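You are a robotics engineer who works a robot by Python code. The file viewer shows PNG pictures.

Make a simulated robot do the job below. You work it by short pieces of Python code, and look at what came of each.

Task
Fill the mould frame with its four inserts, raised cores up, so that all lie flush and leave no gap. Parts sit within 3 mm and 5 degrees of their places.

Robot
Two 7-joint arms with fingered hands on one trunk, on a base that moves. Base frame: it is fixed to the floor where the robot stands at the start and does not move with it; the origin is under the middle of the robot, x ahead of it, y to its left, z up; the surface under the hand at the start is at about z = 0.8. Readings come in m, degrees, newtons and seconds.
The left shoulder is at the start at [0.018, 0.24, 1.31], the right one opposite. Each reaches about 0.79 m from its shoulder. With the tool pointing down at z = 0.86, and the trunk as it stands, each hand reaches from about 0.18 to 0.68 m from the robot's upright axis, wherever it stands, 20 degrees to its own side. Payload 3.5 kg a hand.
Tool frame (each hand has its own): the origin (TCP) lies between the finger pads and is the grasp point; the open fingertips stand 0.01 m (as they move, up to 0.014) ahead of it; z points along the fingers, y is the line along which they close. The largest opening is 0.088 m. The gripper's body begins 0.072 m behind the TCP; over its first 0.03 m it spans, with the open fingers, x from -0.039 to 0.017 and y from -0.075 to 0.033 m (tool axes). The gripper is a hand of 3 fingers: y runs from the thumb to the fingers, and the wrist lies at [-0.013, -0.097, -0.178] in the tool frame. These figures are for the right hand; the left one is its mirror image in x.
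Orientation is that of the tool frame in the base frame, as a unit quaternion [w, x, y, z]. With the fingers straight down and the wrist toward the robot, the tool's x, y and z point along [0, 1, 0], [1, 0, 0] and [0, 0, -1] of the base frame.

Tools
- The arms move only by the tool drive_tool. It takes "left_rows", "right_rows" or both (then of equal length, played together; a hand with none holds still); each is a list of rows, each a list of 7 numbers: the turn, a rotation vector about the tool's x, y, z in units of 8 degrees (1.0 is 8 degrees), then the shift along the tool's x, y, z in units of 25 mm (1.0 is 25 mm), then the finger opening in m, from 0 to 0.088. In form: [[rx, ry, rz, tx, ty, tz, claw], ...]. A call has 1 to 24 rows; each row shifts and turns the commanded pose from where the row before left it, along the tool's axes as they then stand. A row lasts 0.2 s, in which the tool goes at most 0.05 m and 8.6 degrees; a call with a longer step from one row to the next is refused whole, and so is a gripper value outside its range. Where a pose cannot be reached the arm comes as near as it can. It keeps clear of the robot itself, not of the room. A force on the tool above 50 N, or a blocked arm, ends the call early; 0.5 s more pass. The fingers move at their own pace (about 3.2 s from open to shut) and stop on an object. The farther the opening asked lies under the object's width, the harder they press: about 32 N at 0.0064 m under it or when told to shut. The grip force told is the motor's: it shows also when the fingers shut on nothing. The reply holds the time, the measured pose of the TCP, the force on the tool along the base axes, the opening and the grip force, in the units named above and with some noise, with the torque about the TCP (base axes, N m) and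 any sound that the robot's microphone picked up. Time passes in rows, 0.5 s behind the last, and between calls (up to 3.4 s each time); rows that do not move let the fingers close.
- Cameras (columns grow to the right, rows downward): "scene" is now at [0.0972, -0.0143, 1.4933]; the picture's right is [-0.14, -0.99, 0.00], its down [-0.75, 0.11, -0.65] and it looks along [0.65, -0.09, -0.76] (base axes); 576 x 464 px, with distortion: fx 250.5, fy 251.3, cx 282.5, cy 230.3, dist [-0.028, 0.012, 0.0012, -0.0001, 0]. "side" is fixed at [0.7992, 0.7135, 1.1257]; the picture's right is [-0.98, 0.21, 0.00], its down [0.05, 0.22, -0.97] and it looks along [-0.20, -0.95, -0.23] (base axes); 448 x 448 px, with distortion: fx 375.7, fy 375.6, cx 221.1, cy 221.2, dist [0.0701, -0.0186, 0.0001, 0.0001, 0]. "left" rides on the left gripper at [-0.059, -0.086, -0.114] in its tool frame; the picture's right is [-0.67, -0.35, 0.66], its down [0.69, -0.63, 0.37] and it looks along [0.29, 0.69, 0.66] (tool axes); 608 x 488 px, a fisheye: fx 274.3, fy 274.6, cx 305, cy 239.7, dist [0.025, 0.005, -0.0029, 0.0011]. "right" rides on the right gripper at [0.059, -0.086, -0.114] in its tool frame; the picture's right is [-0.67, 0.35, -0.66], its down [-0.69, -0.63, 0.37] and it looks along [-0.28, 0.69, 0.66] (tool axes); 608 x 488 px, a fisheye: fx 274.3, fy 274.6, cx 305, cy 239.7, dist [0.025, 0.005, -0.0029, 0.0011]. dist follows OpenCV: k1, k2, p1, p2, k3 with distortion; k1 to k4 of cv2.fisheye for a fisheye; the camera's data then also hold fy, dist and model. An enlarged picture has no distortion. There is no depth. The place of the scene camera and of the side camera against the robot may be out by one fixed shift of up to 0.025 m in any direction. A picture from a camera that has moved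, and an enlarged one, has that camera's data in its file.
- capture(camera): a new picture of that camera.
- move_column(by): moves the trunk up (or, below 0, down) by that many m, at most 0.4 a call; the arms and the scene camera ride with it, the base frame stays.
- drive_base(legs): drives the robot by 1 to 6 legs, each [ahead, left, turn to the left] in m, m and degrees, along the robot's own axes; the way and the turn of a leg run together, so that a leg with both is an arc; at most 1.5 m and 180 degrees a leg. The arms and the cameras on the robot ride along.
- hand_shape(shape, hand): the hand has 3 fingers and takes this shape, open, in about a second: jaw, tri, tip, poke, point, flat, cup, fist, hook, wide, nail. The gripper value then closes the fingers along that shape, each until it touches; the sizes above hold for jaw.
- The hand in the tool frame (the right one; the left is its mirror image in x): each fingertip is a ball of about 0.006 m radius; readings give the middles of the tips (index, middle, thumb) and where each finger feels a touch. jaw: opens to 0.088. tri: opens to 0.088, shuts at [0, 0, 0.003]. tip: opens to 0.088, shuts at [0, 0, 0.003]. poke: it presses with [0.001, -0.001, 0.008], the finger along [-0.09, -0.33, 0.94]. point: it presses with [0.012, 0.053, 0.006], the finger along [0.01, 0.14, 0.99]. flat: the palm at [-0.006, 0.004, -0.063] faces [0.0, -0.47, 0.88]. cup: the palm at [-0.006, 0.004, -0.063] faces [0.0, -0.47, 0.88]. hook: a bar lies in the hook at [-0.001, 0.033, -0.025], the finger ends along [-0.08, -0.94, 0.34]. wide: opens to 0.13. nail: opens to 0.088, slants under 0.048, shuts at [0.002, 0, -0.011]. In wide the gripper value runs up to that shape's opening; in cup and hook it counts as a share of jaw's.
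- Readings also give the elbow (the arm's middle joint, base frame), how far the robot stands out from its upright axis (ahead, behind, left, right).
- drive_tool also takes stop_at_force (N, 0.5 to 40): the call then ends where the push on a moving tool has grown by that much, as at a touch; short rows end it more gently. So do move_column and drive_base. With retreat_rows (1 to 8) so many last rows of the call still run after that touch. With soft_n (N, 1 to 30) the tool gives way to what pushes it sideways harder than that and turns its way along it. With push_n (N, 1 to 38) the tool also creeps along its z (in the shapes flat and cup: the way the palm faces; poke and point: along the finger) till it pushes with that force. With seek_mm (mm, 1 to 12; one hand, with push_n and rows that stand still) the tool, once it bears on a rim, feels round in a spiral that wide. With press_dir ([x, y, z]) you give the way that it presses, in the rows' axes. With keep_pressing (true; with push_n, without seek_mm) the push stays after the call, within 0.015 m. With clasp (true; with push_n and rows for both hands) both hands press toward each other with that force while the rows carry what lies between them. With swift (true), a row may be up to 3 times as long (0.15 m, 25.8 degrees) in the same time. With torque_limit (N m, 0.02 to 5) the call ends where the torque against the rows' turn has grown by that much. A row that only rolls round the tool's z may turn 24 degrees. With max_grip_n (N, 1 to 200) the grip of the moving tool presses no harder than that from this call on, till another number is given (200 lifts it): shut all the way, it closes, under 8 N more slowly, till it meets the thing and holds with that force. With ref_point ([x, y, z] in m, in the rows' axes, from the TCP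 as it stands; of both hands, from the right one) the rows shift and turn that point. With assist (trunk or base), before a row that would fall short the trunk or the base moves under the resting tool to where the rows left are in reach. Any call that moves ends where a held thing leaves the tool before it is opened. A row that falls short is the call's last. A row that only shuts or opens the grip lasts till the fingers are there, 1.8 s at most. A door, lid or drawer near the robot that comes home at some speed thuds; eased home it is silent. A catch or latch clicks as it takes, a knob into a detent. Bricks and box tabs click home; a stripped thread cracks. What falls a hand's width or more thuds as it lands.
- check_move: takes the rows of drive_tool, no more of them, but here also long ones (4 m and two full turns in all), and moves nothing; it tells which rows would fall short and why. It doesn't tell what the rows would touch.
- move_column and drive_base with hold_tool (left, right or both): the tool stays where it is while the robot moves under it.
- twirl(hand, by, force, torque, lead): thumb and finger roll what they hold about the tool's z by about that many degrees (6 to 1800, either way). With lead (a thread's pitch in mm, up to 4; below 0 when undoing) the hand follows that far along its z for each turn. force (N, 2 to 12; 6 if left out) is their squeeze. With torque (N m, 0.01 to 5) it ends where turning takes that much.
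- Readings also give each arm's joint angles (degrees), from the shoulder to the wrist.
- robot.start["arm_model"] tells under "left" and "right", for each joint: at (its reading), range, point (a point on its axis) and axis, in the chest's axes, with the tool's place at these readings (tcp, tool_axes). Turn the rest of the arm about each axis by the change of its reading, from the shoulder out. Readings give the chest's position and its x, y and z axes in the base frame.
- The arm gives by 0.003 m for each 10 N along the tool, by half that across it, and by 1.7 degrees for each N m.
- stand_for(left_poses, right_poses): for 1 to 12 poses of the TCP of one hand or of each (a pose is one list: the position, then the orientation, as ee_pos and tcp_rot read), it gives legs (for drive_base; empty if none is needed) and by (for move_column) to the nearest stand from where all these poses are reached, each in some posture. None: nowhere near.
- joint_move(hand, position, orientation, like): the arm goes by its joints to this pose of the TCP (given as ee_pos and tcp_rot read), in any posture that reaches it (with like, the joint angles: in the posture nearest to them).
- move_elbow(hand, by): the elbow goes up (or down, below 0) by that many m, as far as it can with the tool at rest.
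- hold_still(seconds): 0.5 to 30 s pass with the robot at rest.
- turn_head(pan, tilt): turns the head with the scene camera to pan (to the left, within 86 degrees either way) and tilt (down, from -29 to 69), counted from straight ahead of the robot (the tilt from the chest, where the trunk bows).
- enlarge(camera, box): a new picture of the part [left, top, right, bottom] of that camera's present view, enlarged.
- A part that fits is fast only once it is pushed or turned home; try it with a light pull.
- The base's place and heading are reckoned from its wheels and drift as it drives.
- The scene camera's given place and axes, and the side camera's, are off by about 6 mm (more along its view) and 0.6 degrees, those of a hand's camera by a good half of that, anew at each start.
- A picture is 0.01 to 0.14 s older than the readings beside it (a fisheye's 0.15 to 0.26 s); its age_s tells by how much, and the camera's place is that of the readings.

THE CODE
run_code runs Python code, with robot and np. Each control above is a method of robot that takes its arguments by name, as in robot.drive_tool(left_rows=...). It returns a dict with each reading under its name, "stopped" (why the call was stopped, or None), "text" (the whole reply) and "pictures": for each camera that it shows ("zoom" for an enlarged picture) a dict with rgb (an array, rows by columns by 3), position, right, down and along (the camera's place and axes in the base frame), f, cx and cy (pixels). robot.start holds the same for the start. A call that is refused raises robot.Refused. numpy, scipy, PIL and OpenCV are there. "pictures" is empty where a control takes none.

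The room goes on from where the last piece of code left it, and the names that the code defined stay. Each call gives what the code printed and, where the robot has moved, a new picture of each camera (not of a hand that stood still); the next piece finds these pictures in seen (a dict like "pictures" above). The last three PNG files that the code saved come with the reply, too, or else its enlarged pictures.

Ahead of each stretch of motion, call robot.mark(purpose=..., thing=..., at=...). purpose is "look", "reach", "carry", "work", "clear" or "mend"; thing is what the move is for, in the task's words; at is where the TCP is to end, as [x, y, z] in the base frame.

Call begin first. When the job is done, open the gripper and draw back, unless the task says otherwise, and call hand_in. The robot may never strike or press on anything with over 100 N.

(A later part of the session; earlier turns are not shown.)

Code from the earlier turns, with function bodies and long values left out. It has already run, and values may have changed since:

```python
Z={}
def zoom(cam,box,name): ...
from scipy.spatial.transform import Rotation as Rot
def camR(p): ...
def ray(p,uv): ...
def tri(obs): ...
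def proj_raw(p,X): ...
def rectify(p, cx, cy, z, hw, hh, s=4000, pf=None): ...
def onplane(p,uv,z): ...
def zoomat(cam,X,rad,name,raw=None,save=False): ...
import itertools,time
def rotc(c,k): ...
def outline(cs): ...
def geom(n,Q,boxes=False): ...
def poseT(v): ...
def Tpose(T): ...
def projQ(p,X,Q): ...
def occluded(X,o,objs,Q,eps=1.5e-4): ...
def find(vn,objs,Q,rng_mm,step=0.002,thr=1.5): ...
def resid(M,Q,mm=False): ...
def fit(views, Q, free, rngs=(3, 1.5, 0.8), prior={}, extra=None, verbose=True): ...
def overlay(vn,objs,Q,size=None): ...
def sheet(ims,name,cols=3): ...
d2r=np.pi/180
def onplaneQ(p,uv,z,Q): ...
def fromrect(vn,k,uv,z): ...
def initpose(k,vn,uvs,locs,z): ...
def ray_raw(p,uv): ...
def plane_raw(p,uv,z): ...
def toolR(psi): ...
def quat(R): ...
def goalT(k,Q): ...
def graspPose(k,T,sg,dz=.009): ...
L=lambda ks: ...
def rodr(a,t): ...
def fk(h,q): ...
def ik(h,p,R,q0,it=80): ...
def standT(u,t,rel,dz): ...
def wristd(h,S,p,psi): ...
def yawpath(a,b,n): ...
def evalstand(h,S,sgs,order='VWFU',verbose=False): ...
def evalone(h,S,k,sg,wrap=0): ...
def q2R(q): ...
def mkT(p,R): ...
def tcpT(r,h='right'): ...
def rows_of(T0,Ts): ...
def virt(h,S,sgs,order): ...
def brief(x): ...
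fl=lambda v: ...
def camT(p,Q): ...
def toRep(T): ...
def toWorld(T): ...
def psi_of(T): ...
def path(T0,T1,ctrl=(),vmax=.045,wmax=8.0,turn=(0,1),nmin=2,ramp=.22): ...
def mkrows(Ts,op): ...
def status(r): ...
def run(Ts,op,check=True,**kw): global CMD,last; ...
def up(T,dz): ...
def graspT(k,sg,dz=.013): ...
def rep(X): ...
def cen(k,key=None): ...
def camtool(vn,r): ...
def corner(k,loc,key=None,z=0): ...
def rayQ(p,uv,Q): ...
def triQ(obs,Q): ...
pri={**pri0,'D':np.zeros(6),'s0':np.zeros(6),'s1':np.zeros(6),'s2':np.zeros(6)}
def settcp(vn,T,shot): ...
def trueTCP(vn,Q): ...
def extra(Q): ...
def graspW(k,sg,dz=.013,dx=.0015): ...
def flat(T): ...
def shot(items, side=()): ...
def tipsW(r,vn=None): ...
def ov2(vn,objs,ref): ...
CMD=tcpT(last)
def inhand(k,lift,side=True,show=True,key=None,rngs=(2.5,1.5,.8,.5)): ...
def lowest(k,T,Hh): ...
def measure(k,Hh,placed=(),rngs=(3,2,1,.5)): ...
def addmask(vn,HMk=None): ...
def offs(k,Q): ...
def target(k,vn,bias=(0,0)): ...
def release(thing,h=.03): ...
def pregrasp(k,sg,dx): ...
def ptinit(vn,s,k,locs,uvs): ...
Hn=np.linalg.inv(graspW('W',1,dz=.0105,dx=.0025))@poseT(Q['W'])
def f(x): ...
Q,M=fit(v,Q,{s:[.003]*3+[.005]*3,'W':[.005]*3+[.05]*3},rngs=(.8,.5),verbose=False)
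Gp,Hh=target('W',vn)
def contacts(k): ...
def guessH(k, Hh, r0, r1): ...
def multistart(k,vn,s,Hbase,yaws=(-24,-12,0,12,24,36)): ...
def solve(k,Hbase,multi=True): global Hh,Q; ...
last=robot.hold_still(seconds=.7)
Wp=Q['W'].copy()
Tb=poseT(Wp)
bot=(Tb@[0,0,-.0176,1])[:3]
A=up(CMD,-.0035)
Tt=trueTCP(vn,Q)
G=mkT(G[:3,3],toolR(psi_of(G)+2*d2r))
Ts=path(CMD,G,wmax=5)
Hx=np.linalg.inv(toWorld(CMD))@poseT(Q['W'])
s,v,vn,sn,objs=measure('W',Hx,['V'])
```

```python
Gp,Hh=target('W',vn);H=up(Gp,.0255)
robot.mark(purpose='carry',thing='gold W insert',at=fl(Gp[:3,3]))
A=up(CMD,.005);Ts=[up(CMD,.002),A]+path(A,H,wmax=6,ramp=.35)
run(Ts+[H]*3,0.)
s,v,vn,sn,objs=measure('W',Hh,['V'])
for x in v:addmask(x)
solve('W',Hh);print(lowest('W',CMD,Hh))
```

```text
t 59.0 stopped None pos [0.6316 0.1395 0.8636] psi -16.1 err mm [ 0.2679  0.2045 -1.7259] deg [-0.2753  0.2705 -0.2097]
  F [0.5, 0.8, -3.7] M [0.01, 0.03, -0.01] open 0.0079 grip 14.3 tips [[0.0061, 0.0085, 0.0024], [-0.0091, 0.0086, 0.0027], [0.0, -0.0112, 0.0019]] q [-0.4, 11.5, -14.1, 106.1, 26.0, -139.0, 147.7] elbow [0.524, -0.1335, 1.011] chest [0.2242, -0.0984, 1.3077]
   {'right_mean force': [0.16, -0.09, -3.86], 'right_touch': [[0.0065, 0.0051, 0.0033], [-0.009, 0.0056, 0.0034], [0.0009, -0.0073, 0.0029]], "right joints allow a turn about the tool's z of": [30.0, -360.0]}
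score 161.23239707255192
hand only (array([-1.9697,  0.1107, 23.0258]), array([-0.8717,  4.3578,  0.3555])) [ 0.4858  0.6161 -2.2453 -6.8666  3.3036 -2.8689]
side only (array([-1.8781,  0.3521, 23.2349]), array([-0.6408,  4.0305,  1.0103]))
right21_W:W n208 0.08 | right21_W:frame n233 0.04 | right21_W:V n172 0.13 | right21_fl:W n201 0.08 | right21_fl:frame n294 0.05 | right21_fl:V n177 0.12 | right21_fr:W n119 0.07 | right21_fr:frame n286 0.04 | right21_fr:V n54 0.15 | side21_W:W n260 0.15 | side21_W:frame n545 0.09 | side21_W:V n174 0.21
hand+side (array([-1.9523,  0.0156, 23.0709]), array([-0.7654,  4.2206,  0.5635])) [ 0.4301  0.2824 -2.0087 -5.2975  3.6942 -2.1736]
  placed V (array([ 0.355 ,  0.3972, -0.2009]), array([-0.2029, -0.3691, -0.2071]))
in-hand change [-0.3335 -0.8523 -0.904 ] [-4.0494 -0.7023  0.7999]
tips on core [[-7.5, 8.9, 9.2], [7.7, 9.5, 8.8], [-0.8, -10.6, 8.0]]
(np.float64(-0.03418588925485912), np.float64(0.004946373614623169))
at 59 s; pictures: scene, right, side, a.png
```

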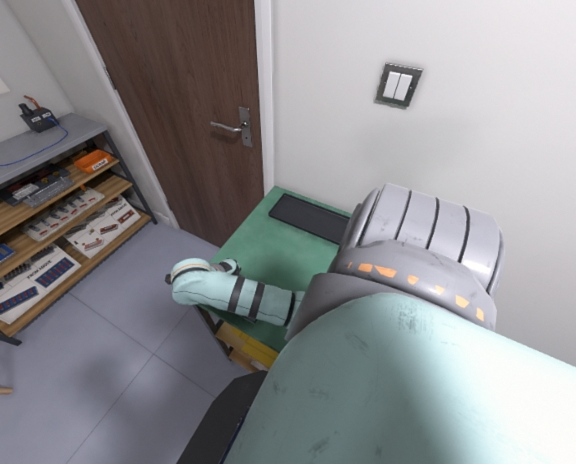

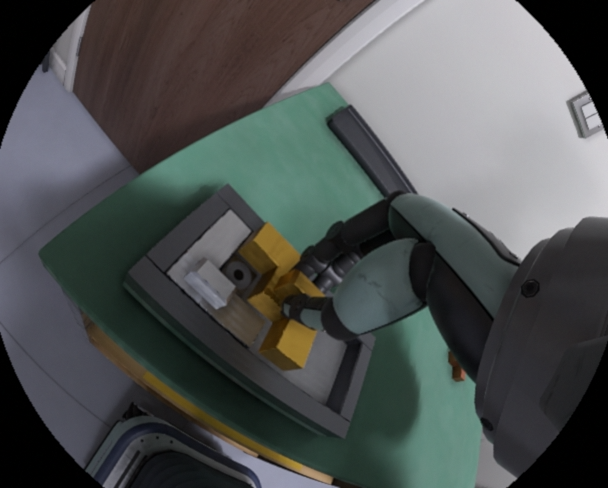

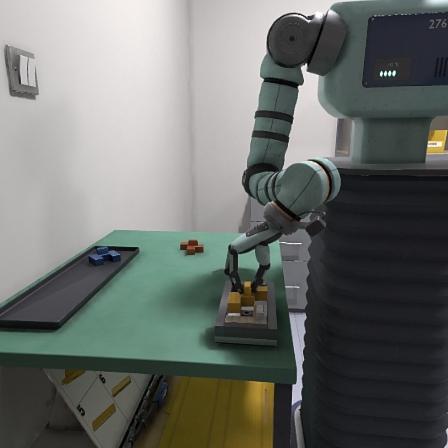

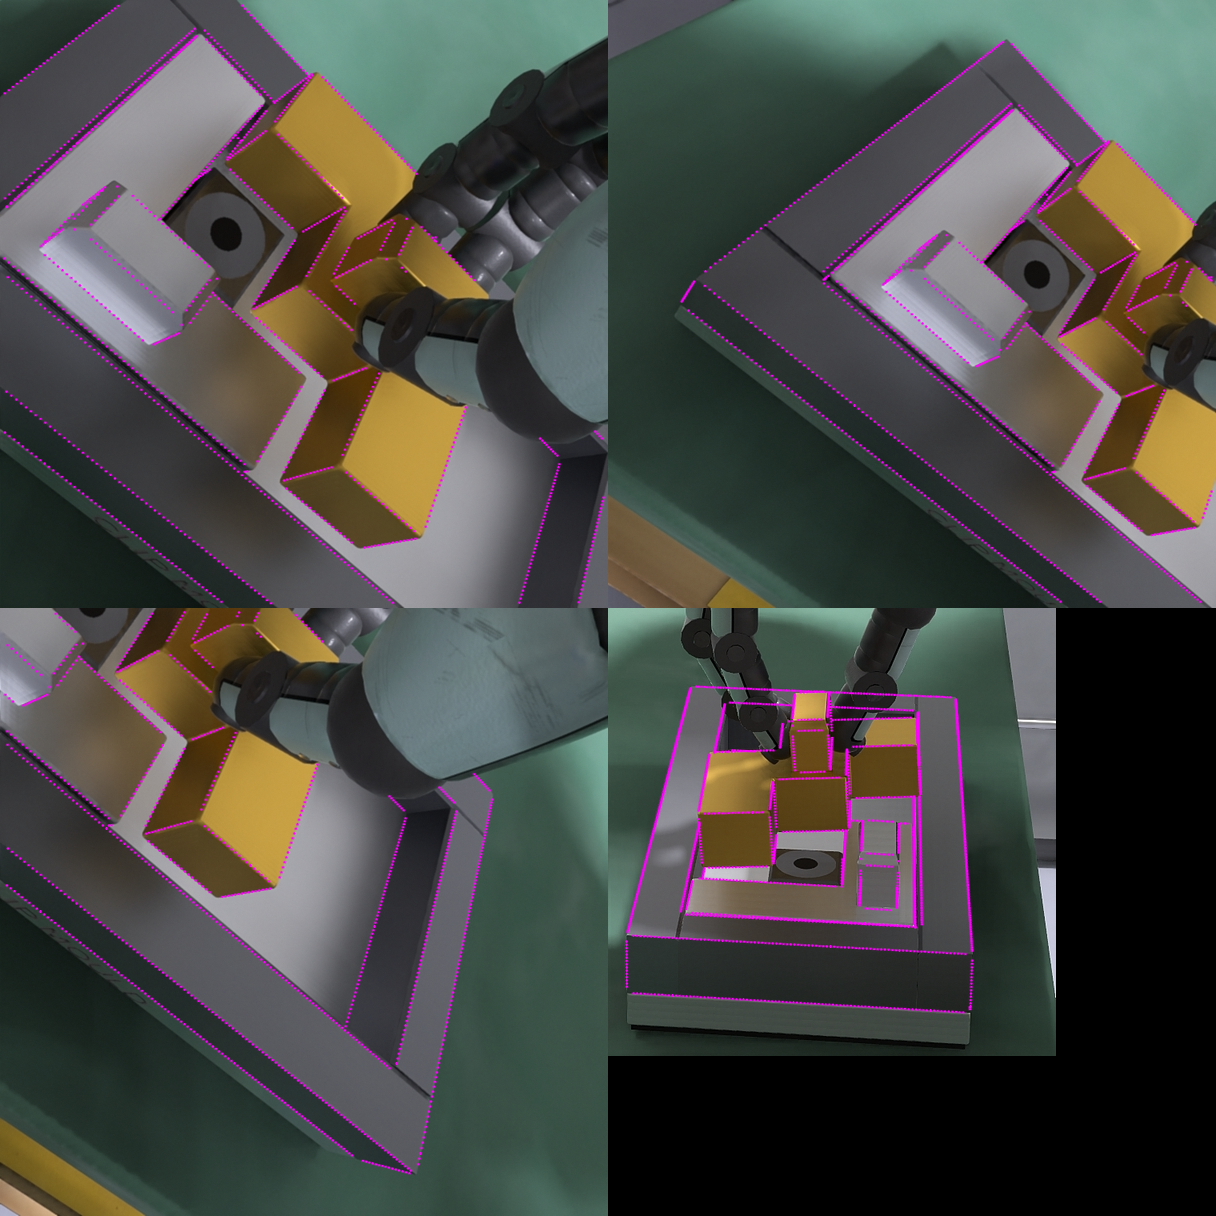

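```python
Gp,Hh=target('W',vn,(.0002,-.0001))
Ts=path(CMD,up(Gp,.0205),nmin=3)+[up(Gp,z) for z in(.018,.015,.011,.007,.003,0,-.0014)]
run(Ts,0.,stop_at_force=4.5)
s,v,vn,sn,objs=measure('W',Hh,['V'])
for x in v:addmask(x)
if last['stopped'] is None:solve('W',Hh,multi=False)
```

```text
t 61.3 stopped None pos [0.6313 0.1388 0.8417] psi -16.47 err mm [-0.0039 -0.1296  0.8379] deg [0.051  0.2955 0.0345]
  F [-0.6, 1.0, -1.1] M [0.02, 0.03, 0.0] open 0.0077 grip 14.2 tips [[0.0066, 0.0085, 0.0028], [-0.0088, 0.0082, 0.0028], [0.0, -0.0112, 0.0019]] q [-0.1, 12.8, -18.4, 100.6, 20.6, -134.3, 150.8] elbow [0.5226, -0.1291, 1.0088] chest [0.2243, -0.0984, 1.3077]
   {'right_touch': [[0.0062, 0.0054, 0.0031], [-0.0087, 0.0043, 0.0028], [-0.0005, -0.0076, 0.0028]], "right joints allow a turn about the tool's z of": [40.0, -360.0]}
hand only (array([0.2336, 0.4009, 0.8464]), array([ 0.0936, -0.3185,  0.5488])) [ 0.4747  0.1827  0.7407 -1.56    3.266  -0.0774]
side only (array([0.3258, 0.1649, 0.4324]), array([-1.384 , -0.2307,  1.1958]))
right22_W:W n112 0.11 | right22_W:frame n230 0.05 | right22_W:V n152 0.15 | right22_fl:W n121 0.12 | right22_fl:frame n324 0.06 | right22_fl:V n156 0.12 | right22_fr:W n79 0.11 | right22_fr:frame n297 0.04 | right22_fr:V n48 0.14 | side22_W:W n169 0.20 | side22_W:frame n620 0.08 | side22_W:V n184 0.19
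hand+side (array([0.3218, 0.3978, 0.7312]), array([ 0.3533, -0.5386,  1.0605])) [ 0.4689  0.0806  0.783  -1.1661  3.42    0.0036]
  placed V (array([ 0.3301,  0.119 , -0.1984]), array([-0.4386, -0.478 , -0.1765]))
in-hand change [ 0.2732 -0.1873 -0.3282] [0.5963 0.1223 0.9374]
tips on core [[-8.2, 9.2, 9.0], [7.2, 9.1, 8.9], [-1.3, -10.4, 8.5]]
at 61 s; pictures: scene, right, side, a.png
```

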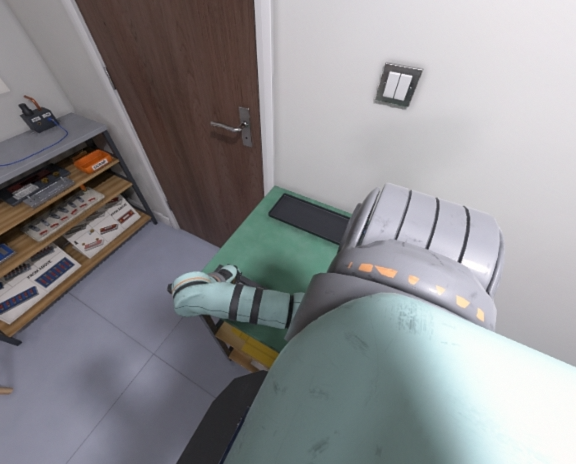

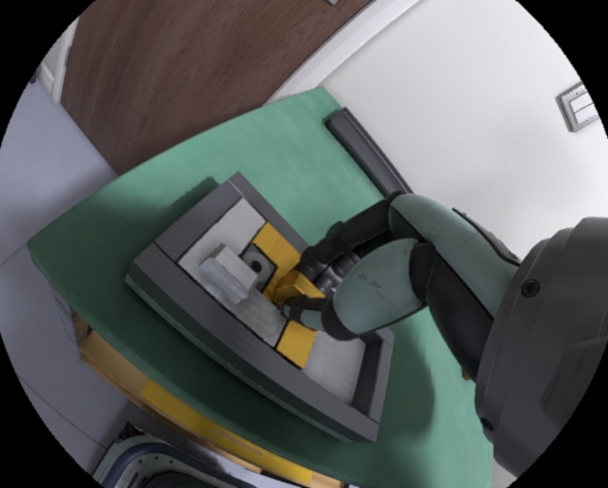

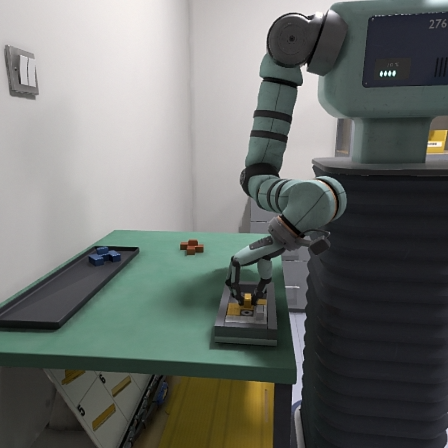

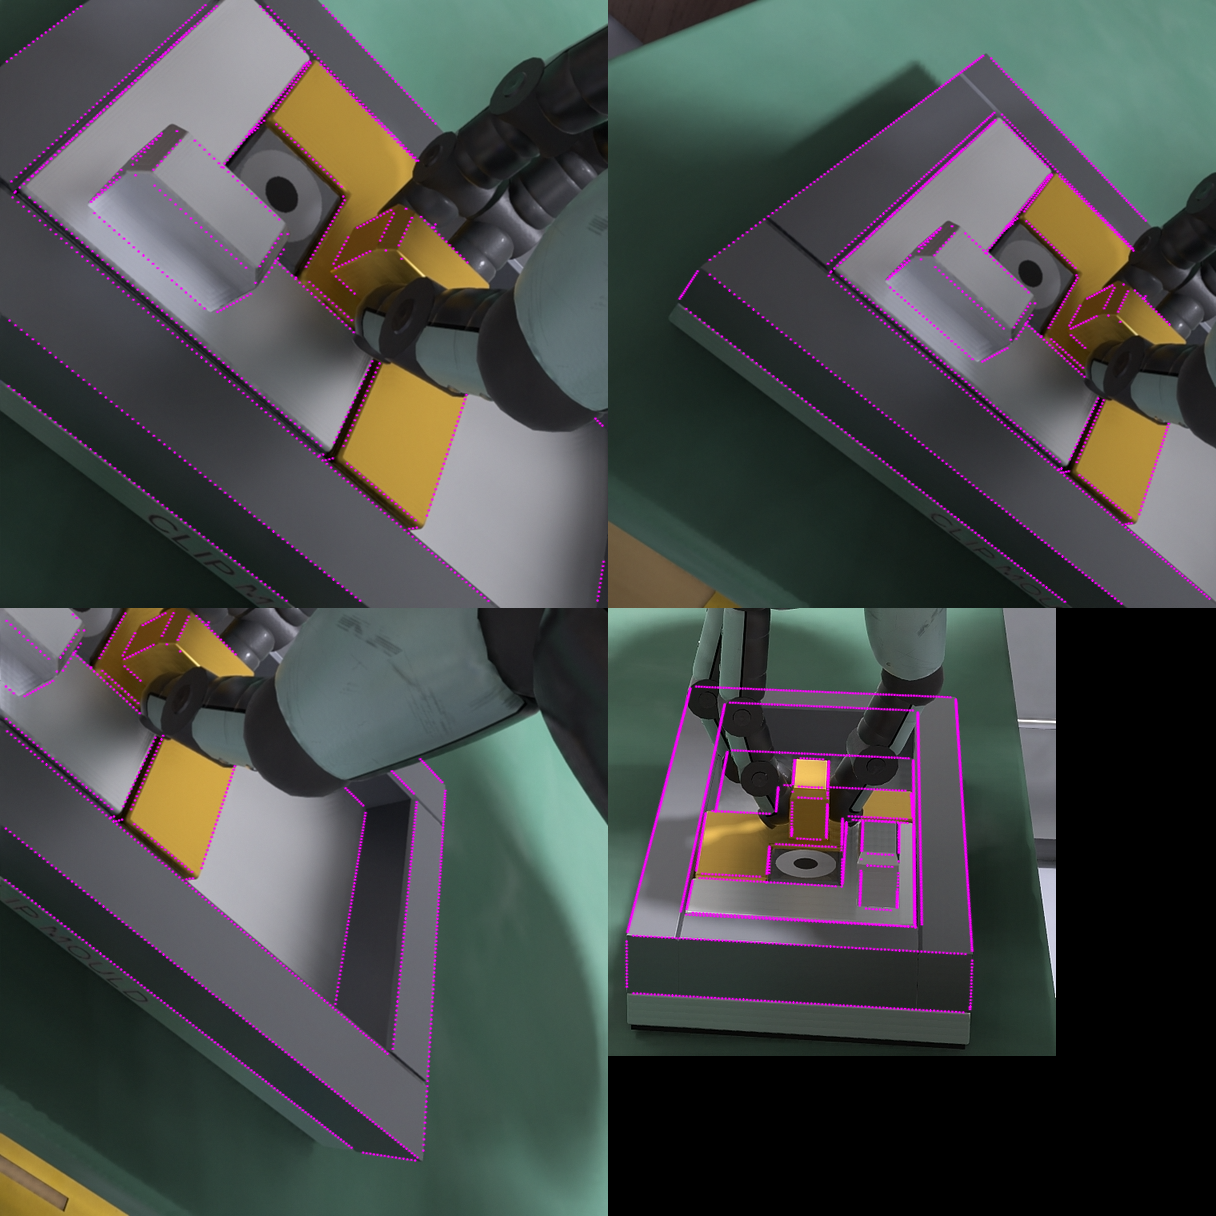

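```python
release('gold W insert')
G=pregrasp('F',-1,.0023);H=up(G,.022)
robot.mark(purpose='reach',thing='orange F insert',at=fl(G[:3,3]))
Ts=path(CMD,H,[CMD[:3,3]+[0.02,-.02,.02],H[:3,3]+[.015,.02,.05]]);print(len(Ts))
run(Ts+[H]*3,.03)
def lookgrasp(k,sg,dx):
    global Q,s,v,vn
    s,v=shot({k:(cen(k),[.05,.05,.012],[(k,k)])});vn=list(v)[0];settcp(vn,CMD,s);best=None
    for d in itertools.product((-.003,0,.003),repeat=2):
        Q0=dict(Q);Q0[s]=np.r_[d,0,0,0,0];Qx,M=fit(v,Q0,{s:[.003]*3+[.002]*3},rngs=(2.5,1.5,1,.5),prior=pri,verbose=False)
        e=resid(M,Qx,True)[0];sc=((np.abs(e)<.2)*np.clip(M[0]['G']/8,0,1)).sum()
        if best is None or sc>best[0]:best=(sc,Qx)
    Q=best[1];print(best[0],Q[s]*1000)
    Tt=trueTCP(vn,Q);Dl=np.linalg.inv(Tt)@graspW(k,sg,dz=.0105,dx=dx);print('move in tool',Dl[:3,3]*1000,Rot.from_matrix(Dl[:3,:3]).as_rotvec()/d2r)
    zoomat('side',cen(k)+[0,0,.015],[.05,.05,.035],'sideG');zoomat('scene',[0.624,0.124,0.825],[0.085,0.115,0.018],'sceneF'+k);zoomat('side',Q['frame'][:3],[.068,.09,.028],'sideF'+k)
    sheet([ov2(x,[(k,k)],vn) for x in(vn,'sideG')]+[Z['sceneF'+k]['rgb'],Z['sideF'+k]['rgb']],'a.png',2)
    return Dl
Dl=lookgrasp('F',-1,.0023)
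```

```text
t 63.6 stopped None pos [0.6325 0.1386 0.8694] psi -16.48 err mm [ 1.1961 -0.3296 -1.4621] deg [0.0278 0.1351 0.0344]
  F [-0.6, 0.3, 0.9] M [-0.02, 0.0, -0.02] open 0.0307 grip 0.1 tips [[0.005, 0.0206, 0.0032], [-0.0102, 0.0207, 0.003], [-0.0006, -0.0225, 0.0025]] q [-0.6, 10.0, -15.1, 106.1, 20.5, -139.7, 148.0] elbow [0.514, -0.1304, 1.0114] chest [0.2237, -0.0987, 1.3077]
   {"right joints allow a turn about the tool's z of": [30.0, -140.0]}
14
t 67.6 stopped None pos [ 0.6698 -0.2748  0.8483] psi -100.55 err mm [-1.8151 -0.2562 -1.4001] deg [-0.0933  0.2386 -0.1535]
  F [-0.7, -0.1, -0.2] M [0.0, -0.01, -0.02] open 0.0307 grip 0.2 tips [[0.0055, 0.0208, 0.0029], [-0.0102, 0.0207, 0.003], [-0.0006, -0.0225, 0.0025]] q [-32.0, -3.9, 44.4, 116.4, 45.0, -144.3, 173.0] elbow [0.4084, -0.2756, 1.0405] chest [0.2234, -0.0998, 1.3095]
   {'right_mean force': [-0.01, -0.09, 0.01], "right joints allow a turn about the tool's z of": [90.0, -70.0]}
158.7130237531478 [-1.1734 -1.5636 -0.5176 -1.9705  0.6533 -2.8063]
move in tool [ 1.1499 -1.8518 21.6758] [0.1181 0.0144 1.8392]
at 68 s; pictures: scene, right, side, a.png
```

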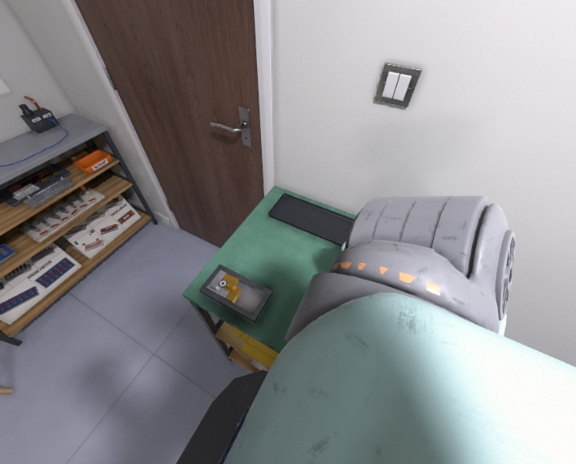

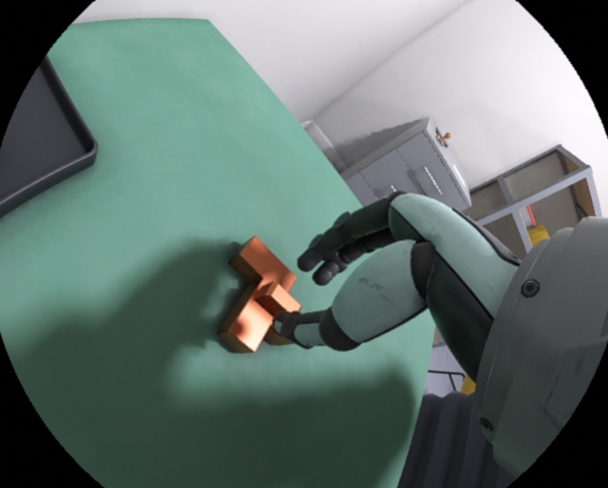

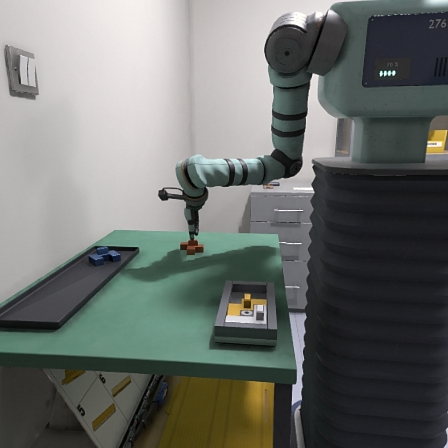

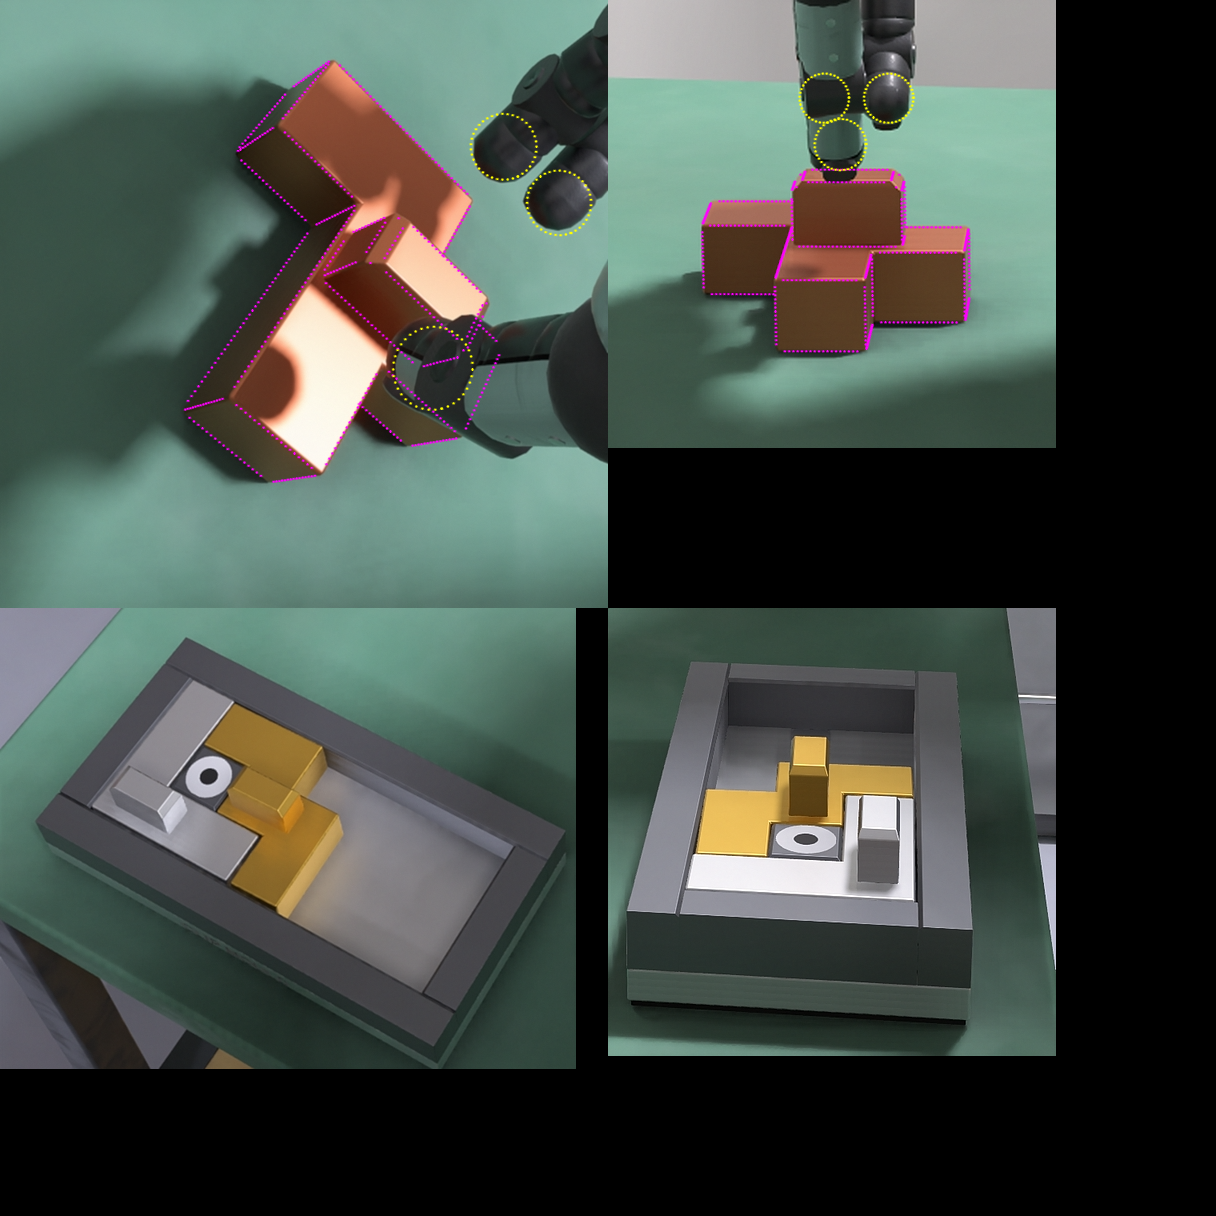

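```python
G=CMD.copy();G[:3,3]+=CMD[:3,:3]@(Dl[:3,3]+[0,.0006,0])
Ts=path(CMD,G,[G[:3,3]+[0,0,.014]],vmax=.009)
run(Ts+[G]*4,[.03]*(len(Ts)+1)+[0,0,0],max_grip_n=14)
Q['F0']=Q['F'].copy();Q['F'][:3]-=Q[s][:3]
Hh,i1=inhand('F',0);Hg=Hh.copy();contacts('F')
Gp=toRep(goalT('F',Q)@np.linalg.inv(Hh))
assert all(t is not None for t in last['right_touch'])
robot.mark(purpose='carry',thing='orange F insert',at=fl(Gp[:3,3]))
run([up(G,z) for z in(.002,.006,.010,.012,.012)],0.)
Hh,i2=inhand('F',.011,rngs=(4,2.5,1.5,.8,.5));contacts('F');sheet(i1+i2,'a.png',2)
```

```text
t 70.7 stopped None pos [ 0.6727 -0.2743  0.8282] psi -100.55 err mm [-0.2721 -0.7798  0.1757] deg [-0.1037  0.1245 -0.1535]
  F [-0.1, -0.4, 3.3] M [-0.02, -0.07, 0.02] open 0.0087 grip 13.8 tips [[0.0036, 0.0085, 0.0034], [-0.0093, 0.0094, 0.0029], [-0.0008, -0.0107, 0.0026]] q [-32.9, -2.2, 41.4, 111.9, 42.1, -137.9, 172.3] elbow [0.4133, -0.2824, 1.049] chest [0.2229, -0.0998, 1.3095]
   {'right_mean force': [0.19, 0.26, 4.37], 'right_touch': [[0.004, 0.006, 0.0042], [-0.0081, 0.0049, 0.0024], [0.0002, -0.0071, 0.0027]], "right joints allow a turn about the tool's z of": [90.0, -160.0]}
right24_F:F n221 0.07
 in hand: core [-2.5312 -1.0826 10.4733] pose [ 0.6754 -0.2692  0.8175] [-11.9577   0.5045   0.182 ]
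tips on core [[6.4, -9.3, 7.2], [-6.5, -10.6, 7.6], [1.4, 9.7, 7.8]]
t 71.8 stopped None pos [ 0.6723 -0.2737  0.8392] psi -100.44 err mm [-0.6721 -0.1798 -0.8243] deg [ 0.0104  0.1141 -0.0394]
  F [0.7, 1.2, -3.6] M [0.0, 0.02, 0.0] open 0.0084 grip 13.7 tips [[0.0036, 0.0085, 0.0034], [-0.0093, 0.0094, 0.0029], [-0.0006, -0.01, 0.002]] q [-32.0, -3.4, 43.5, 114.3, 43.2, -141.1, 171.9] elbow [0.4087, -0.275, 1.0423] chest [0.2239, -0.1, 1.3095]
   {'right_touch': [[0.004, 0.0062, 0.0022], [-0.0082, 0.0049, 0.003], [0.0002, -0.0069, 0.0017]], "right joints allow a turn about the tool's z of": [90.0, -70.0]}
right25_F:F n221 0.07
 in hand: core [-2.4745 -1.0929 10.9603] pose [ 0.6754 -0.2693  0.8289] [-13.1455   3.0412   0.5254]
tips on core [[6.4, -8.9, 8.1], [-6.4, -10.4, 8.5], [1.2, 9.4, 8.5]]
at 72 s; pictures: scene, right, side, a.png
```

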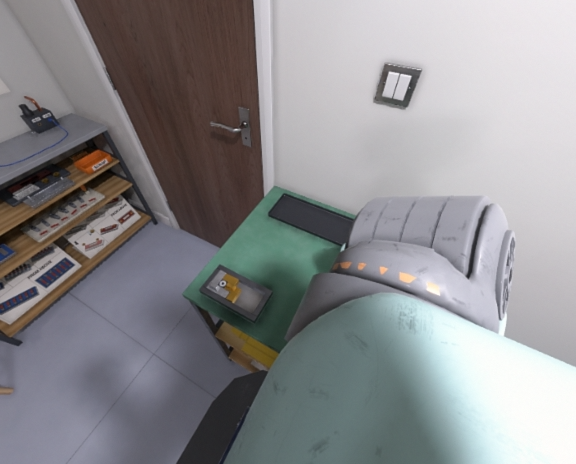

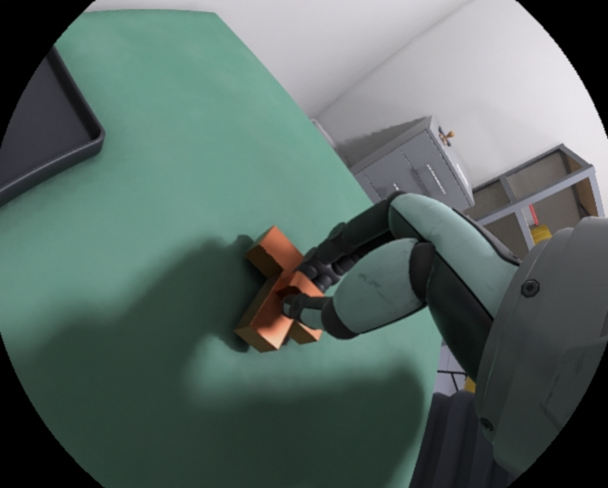

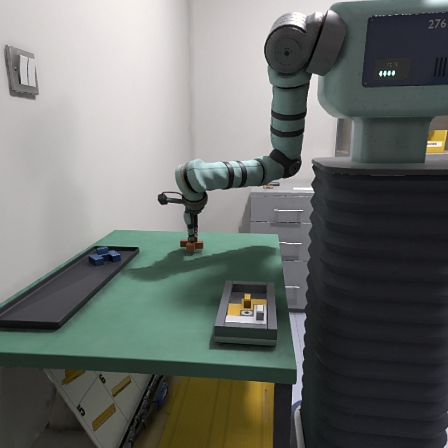

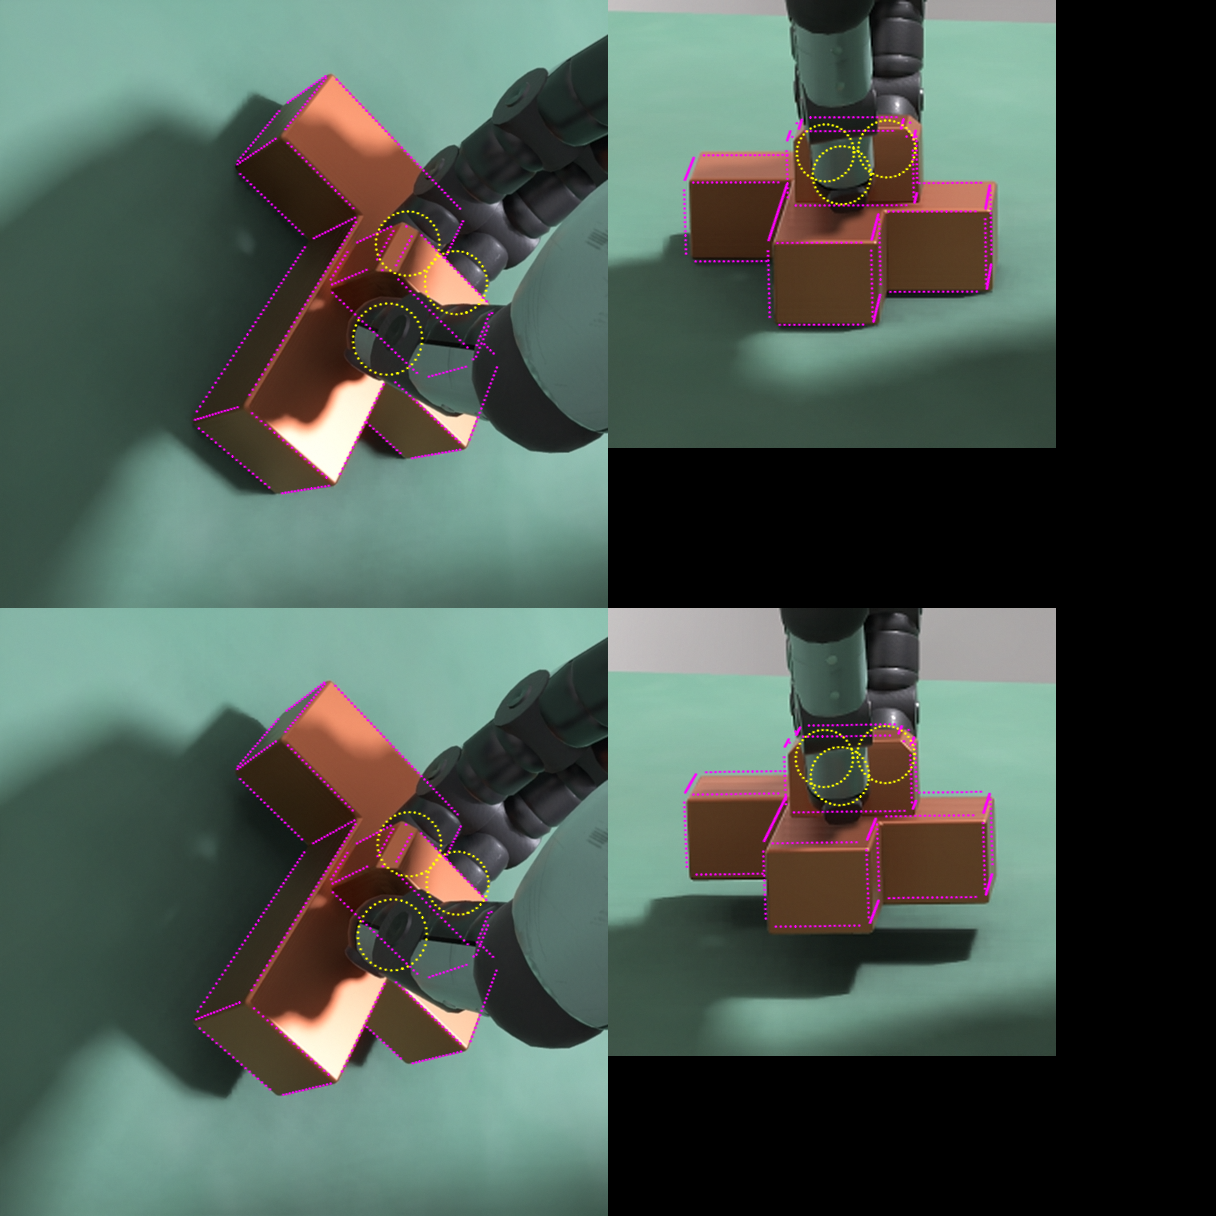

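```python
Gp=toRep(goalT('F',Q)@np.linalg.inv(Hh));H=up(Gp,.026)
Ts=path(CMD,H,[CMD[:3,3]+[.02,.12,.012],H[:3,3]+[.03,-.08,.012]],vmax=.025,turn=(0,.88),ramp=.25);print(len(Ts))
def rel(k,T,Hh):
    E=geom(k,Q).reshape(-1,3);W=np.linalg.inv(poseT(Q['frame']))@toWorld(T)@Hh;X=E@W[:3,:3].T+W[:3,3];return X[:,0].min(),X[:,1].max(),X[:,2].min()
print(np.array([rel('F',T,Hh) for T in Ts]).T)
run(Ts+[H]*(24-len(Ts)),0.)
Q['W'][2]=Q['frame'][2]-.0002;Q['W'][4:]=0;Q['V'][4:]=0
s,v,vn,sn,objs=measure('F',Hh,['V','W'])
for x in v:addmask(x)
if last['stopped'] is None:solve('F',Hh)
```

```text
21
[[ 0.1369  0.1355  0.1329  0.1289  0.123   0.1156  0.1075  0.0991  0.0903  0.0784  0.0658  0.0531  0.0402  0.0273  0.0144  0.0015 -0.0102 -0.0198 -0.0268
  -0.0311 -0.0325]
 [-0.3249 -0.3178 -0.3062 -0.2902 -0.2701 -0.2476 -0.2256 -0.2044 -0.1838 -0.1639 -0.1446 -0.1258 -0.1032 -0.0803 -0.058  -0.0364 -0.0188 -0.0058  0.0033
   0.0087  0.0105]
 [-0.0201 -0.0193 -0.018  -0.0162 -0.0136 -0.0107 -0.0077 -0.0047 -0.0018  0.0009  0.0035  0.0058  0.0079  0.0096  0.0109  0.0115  0.0114  0.0107  0.0097
   0.0089  0.0086]]
t 77.4 stopped None pos [0.6196 0.0994 0.8667] psi -15.39 err mm [ 1.4604 -1.1268  0.0375] deg [ 0.2808  0.3073 -0.1107]
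  F [-0.9, 1.1, -3.6] M [0.01, 0.04, -0.01] open 0.0083 grip 13.7 tips [[0.0036, 0.0085, 0.0034], [-0.0092, 0.0087, 0.0034], [-0.0006, -0.01, 0.002]] q [-8.6, 10.8, -15.9, 113.6, 18.8, -136.3, 145.4] elbow [0.5027, -0.1741, 1.0091] chest [0.2236, -0.0975, 1.3084]
   {'right_mean force': [0.26, -0.09, -3.63], 'right_touch': [[0.0035, 0.0063, 0.0035], [-0.0098, 0.0052, 0.003], [0.0, -0.0067, 0.0018]], "right joints allow a turn about the tool's z of": [30.0, -360.0]}
score 164.98361234952938
hand only (array([ 0.0381, -0.4907, 25.4304]), array([-1.4638,  0.6265, -0.2974])) [ 1.2712  0.6208 -0.3105  1.1273  3.8457 -3.4155]
side only (array([ 1.005 , -0.8388, 25.7808]), array([-1.3331,  0.4229,  0.2118]))
right26_F:F n198 0.08 | right26_F:frame n189 0.04 | right26_F:V n37 0.13 | right26_F:W n168 0.11 | right26_fl:F n80 0.10 | right26_fl:frame n309 0.05 | right26_fl:V n162 0.15 | right26_fl:W n188 0.11 | right26_fr:F n174 0.08 | right26_fr:frame n247 0.03 | right26_fr:V n42 0.18 | right26_fr:W n122 0.11 | side26_F:F n210 0.25 | side26_F:frame n510 0.08 | side26_F:V n175 0.10 | side26_F:W n188 0.22
hand+side (array([-0.049 , -0.603 , 25.6678]), array([-1.1359,  0.7504, -0.3305])) [ 1.2479 -0.1248  0.0585  4.7278  4.7255 -2.3726]
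  placed V (array([ 0.2433,  0.0973, -0.208 ]), array([-0.1107, -0.0776, -0.0775]))
  placed W (array([ 0.0956,  0.0108, -0.1937]), array([-0.1474, -0.0114,  0.8207]))
in-hand change [-0.6738  0.2051  0.3371] [ 0.4065  1.3081 -0.1991]
tips on core [[6.9, -9.0, 7.9], [-5.8, -9.9, 7.4], [1.7, 9.3, 8.1]]
at 77 s; pictures: scene, right, side, a.png
```

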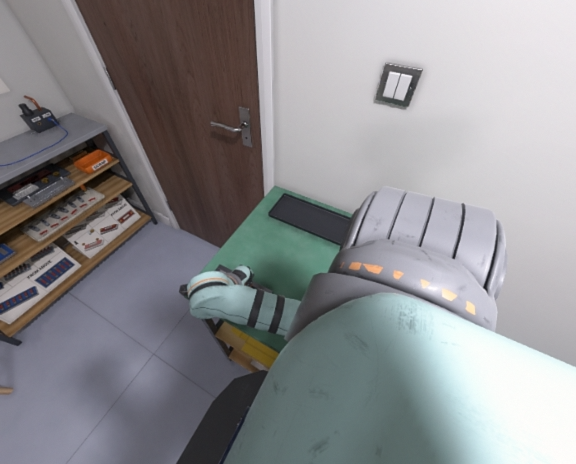

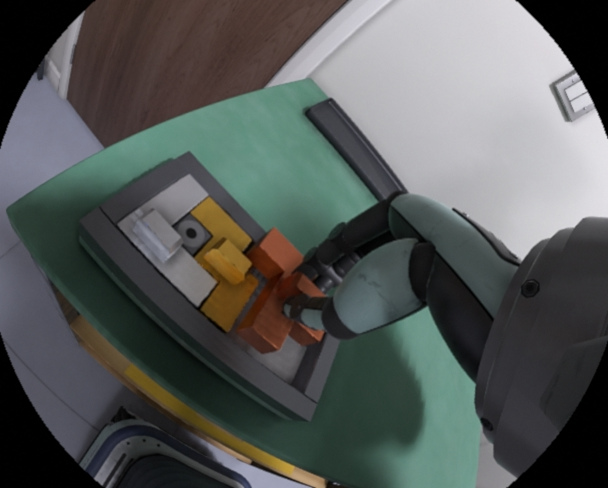

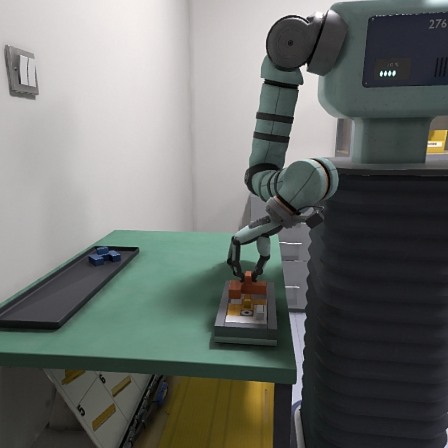

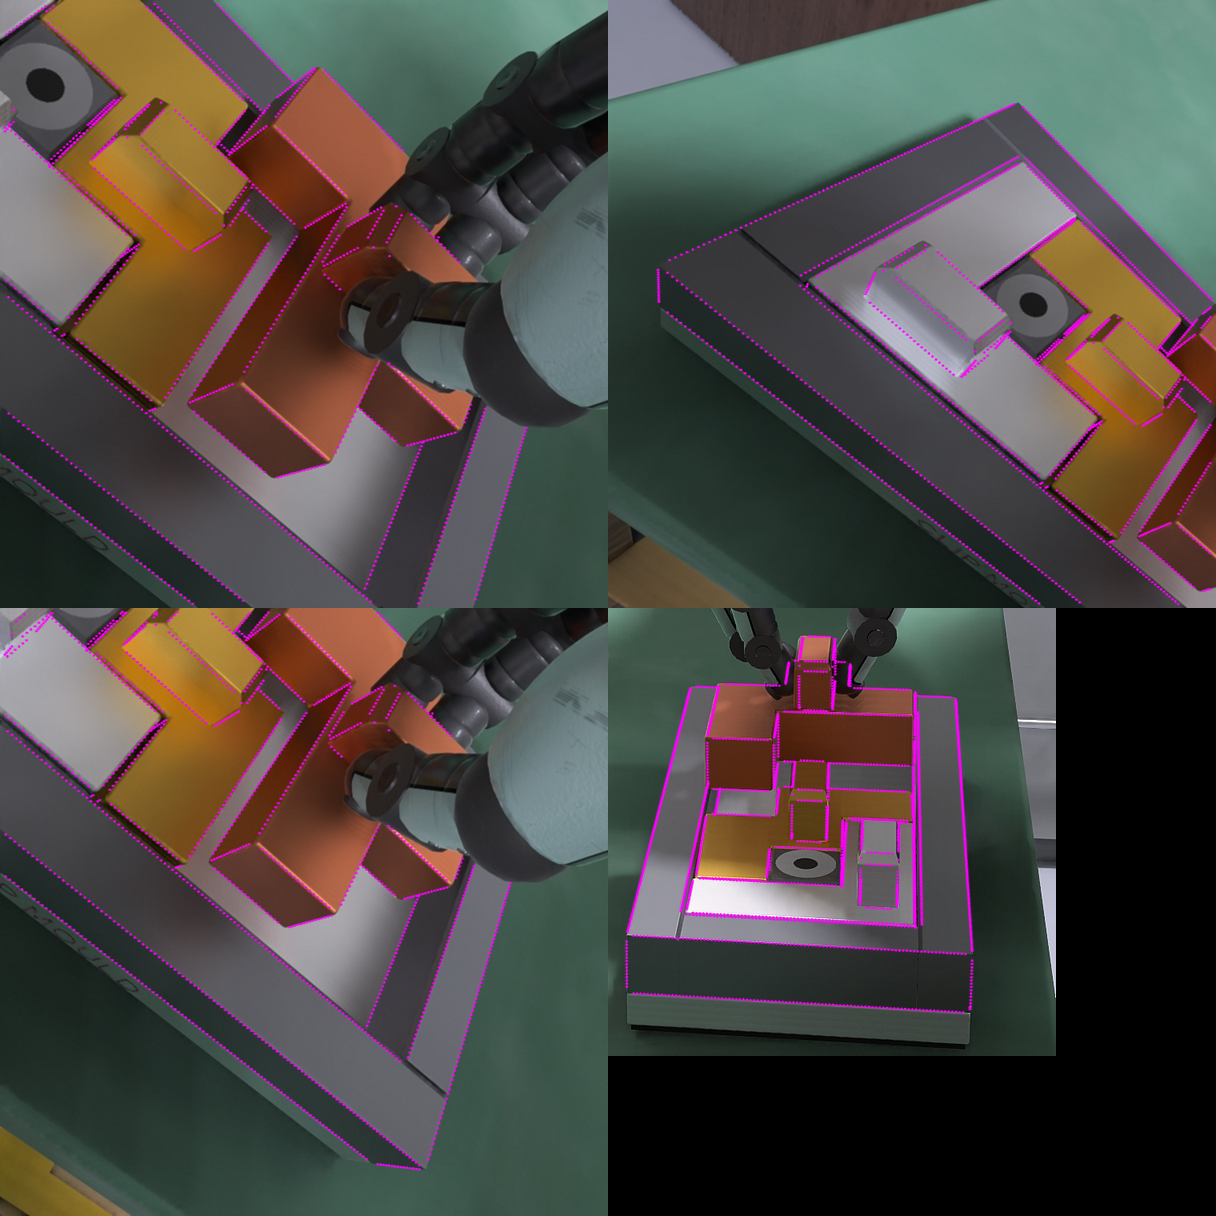

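```python
Gp,Hh=target('F',vn,(-.0005,-.0005));H=up(Gp,.0205)
run(path(CMD,H,nmin=2)+[H]*2,0.)
s,v,vn,sn,objs=measure('F',Hh,['V','W'])
for x in v:addmask(x)
solve('F',Hh,multi=False)
```

```text
t 78.3 stopped None pos [0.6185 0.1    0.861 ] psi -15.12 err mm [ 1.1434 -0.2341 -0.469 ] deg [ 0.0603 -0.0203 -0.1148]
  F [0.2, -0.2, -3.8] M [-0.01, -0.01, 0.04] open 0.0083 grip 14.1 tips [[0.0036, 0.0085, 0.0034], [-0.0092, 0.0087, 0.0034], [-0.0006, -0.01, 0.002]] q [-9.0, 12.0, -17.8, 112.8, 17.1, -134.2, 146.5] elbow [0.5076, -0.1796, 1.0121] chest [0.2236, -0.0976, 1.3084]
   {'right_mean force': [-0.43, 0.41, -4.0], 'right_touch': [[0.004, 0.0064, 0.0027], [-0.0096, 0.0048, 0.0034], [-0.0007, -0.0066, 0.0017]], "right joints allow a turn about the tool's z of": [30.0, -360.0]}
hand only (array([ 0.018 , -1.2765, 20.0567]), array([-0.3115, -0.2369,  0.2768])) [ 0.5713 -0.6106 -0.6086  2.5748  0.6287  0.1674]
side only (array([ 0.7099, -1.0766, 20.1154]), array([-0.2779, -0.3757,  0.4406]))
right27_F:F n186 0.06 | right27_F:frame n200 0.04 | right27_F:V n42 0.15 | right27_F:W n158 0.12 | right27_fl:F n84 0.06 | right27_fl:frame n302 0.08 | right27_fl:V n164 0.15 | right27_fl:W n177 0.12 | right27_fr:F n169 0.08 | right27_fr:frame n246 0.04 | right27_fr:V n41 0.18 | right27_fr:W n113 0.12 | side27_F:F n209 0.23 | side27_F:frame n528 0.08 | side27_F:V n171 0.08 | side27_F:W n188 0.23
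hand+side (array([ 0.1567, -1.2382, 19.9775]), array([-0.3312, -0.2853,  0.2504])) [ 0.7379 -0.3776 -0.56    1.7208  1.4777 -0.1588]
  placed V (array([ 0.233 ,  0.1602, -0.136 ]), array([-0.1669, -0.1057, -0.099 ]))
  placed W (array([ 0.0657,  0.0846, -0.1682]), array([-0.3213, -0.0263,  0.8615]))
in-hand change [-0.1513 -0.2169 -0.3859] [-0.0544  0.2259  0.124 ]
tips on core [[7.0, -8.8, 8.3], [-5.7, -9.7, 7.8], [1.8, 9.5, 8.5]]
at 78 s; pictures: scene, right, side, a.png
```

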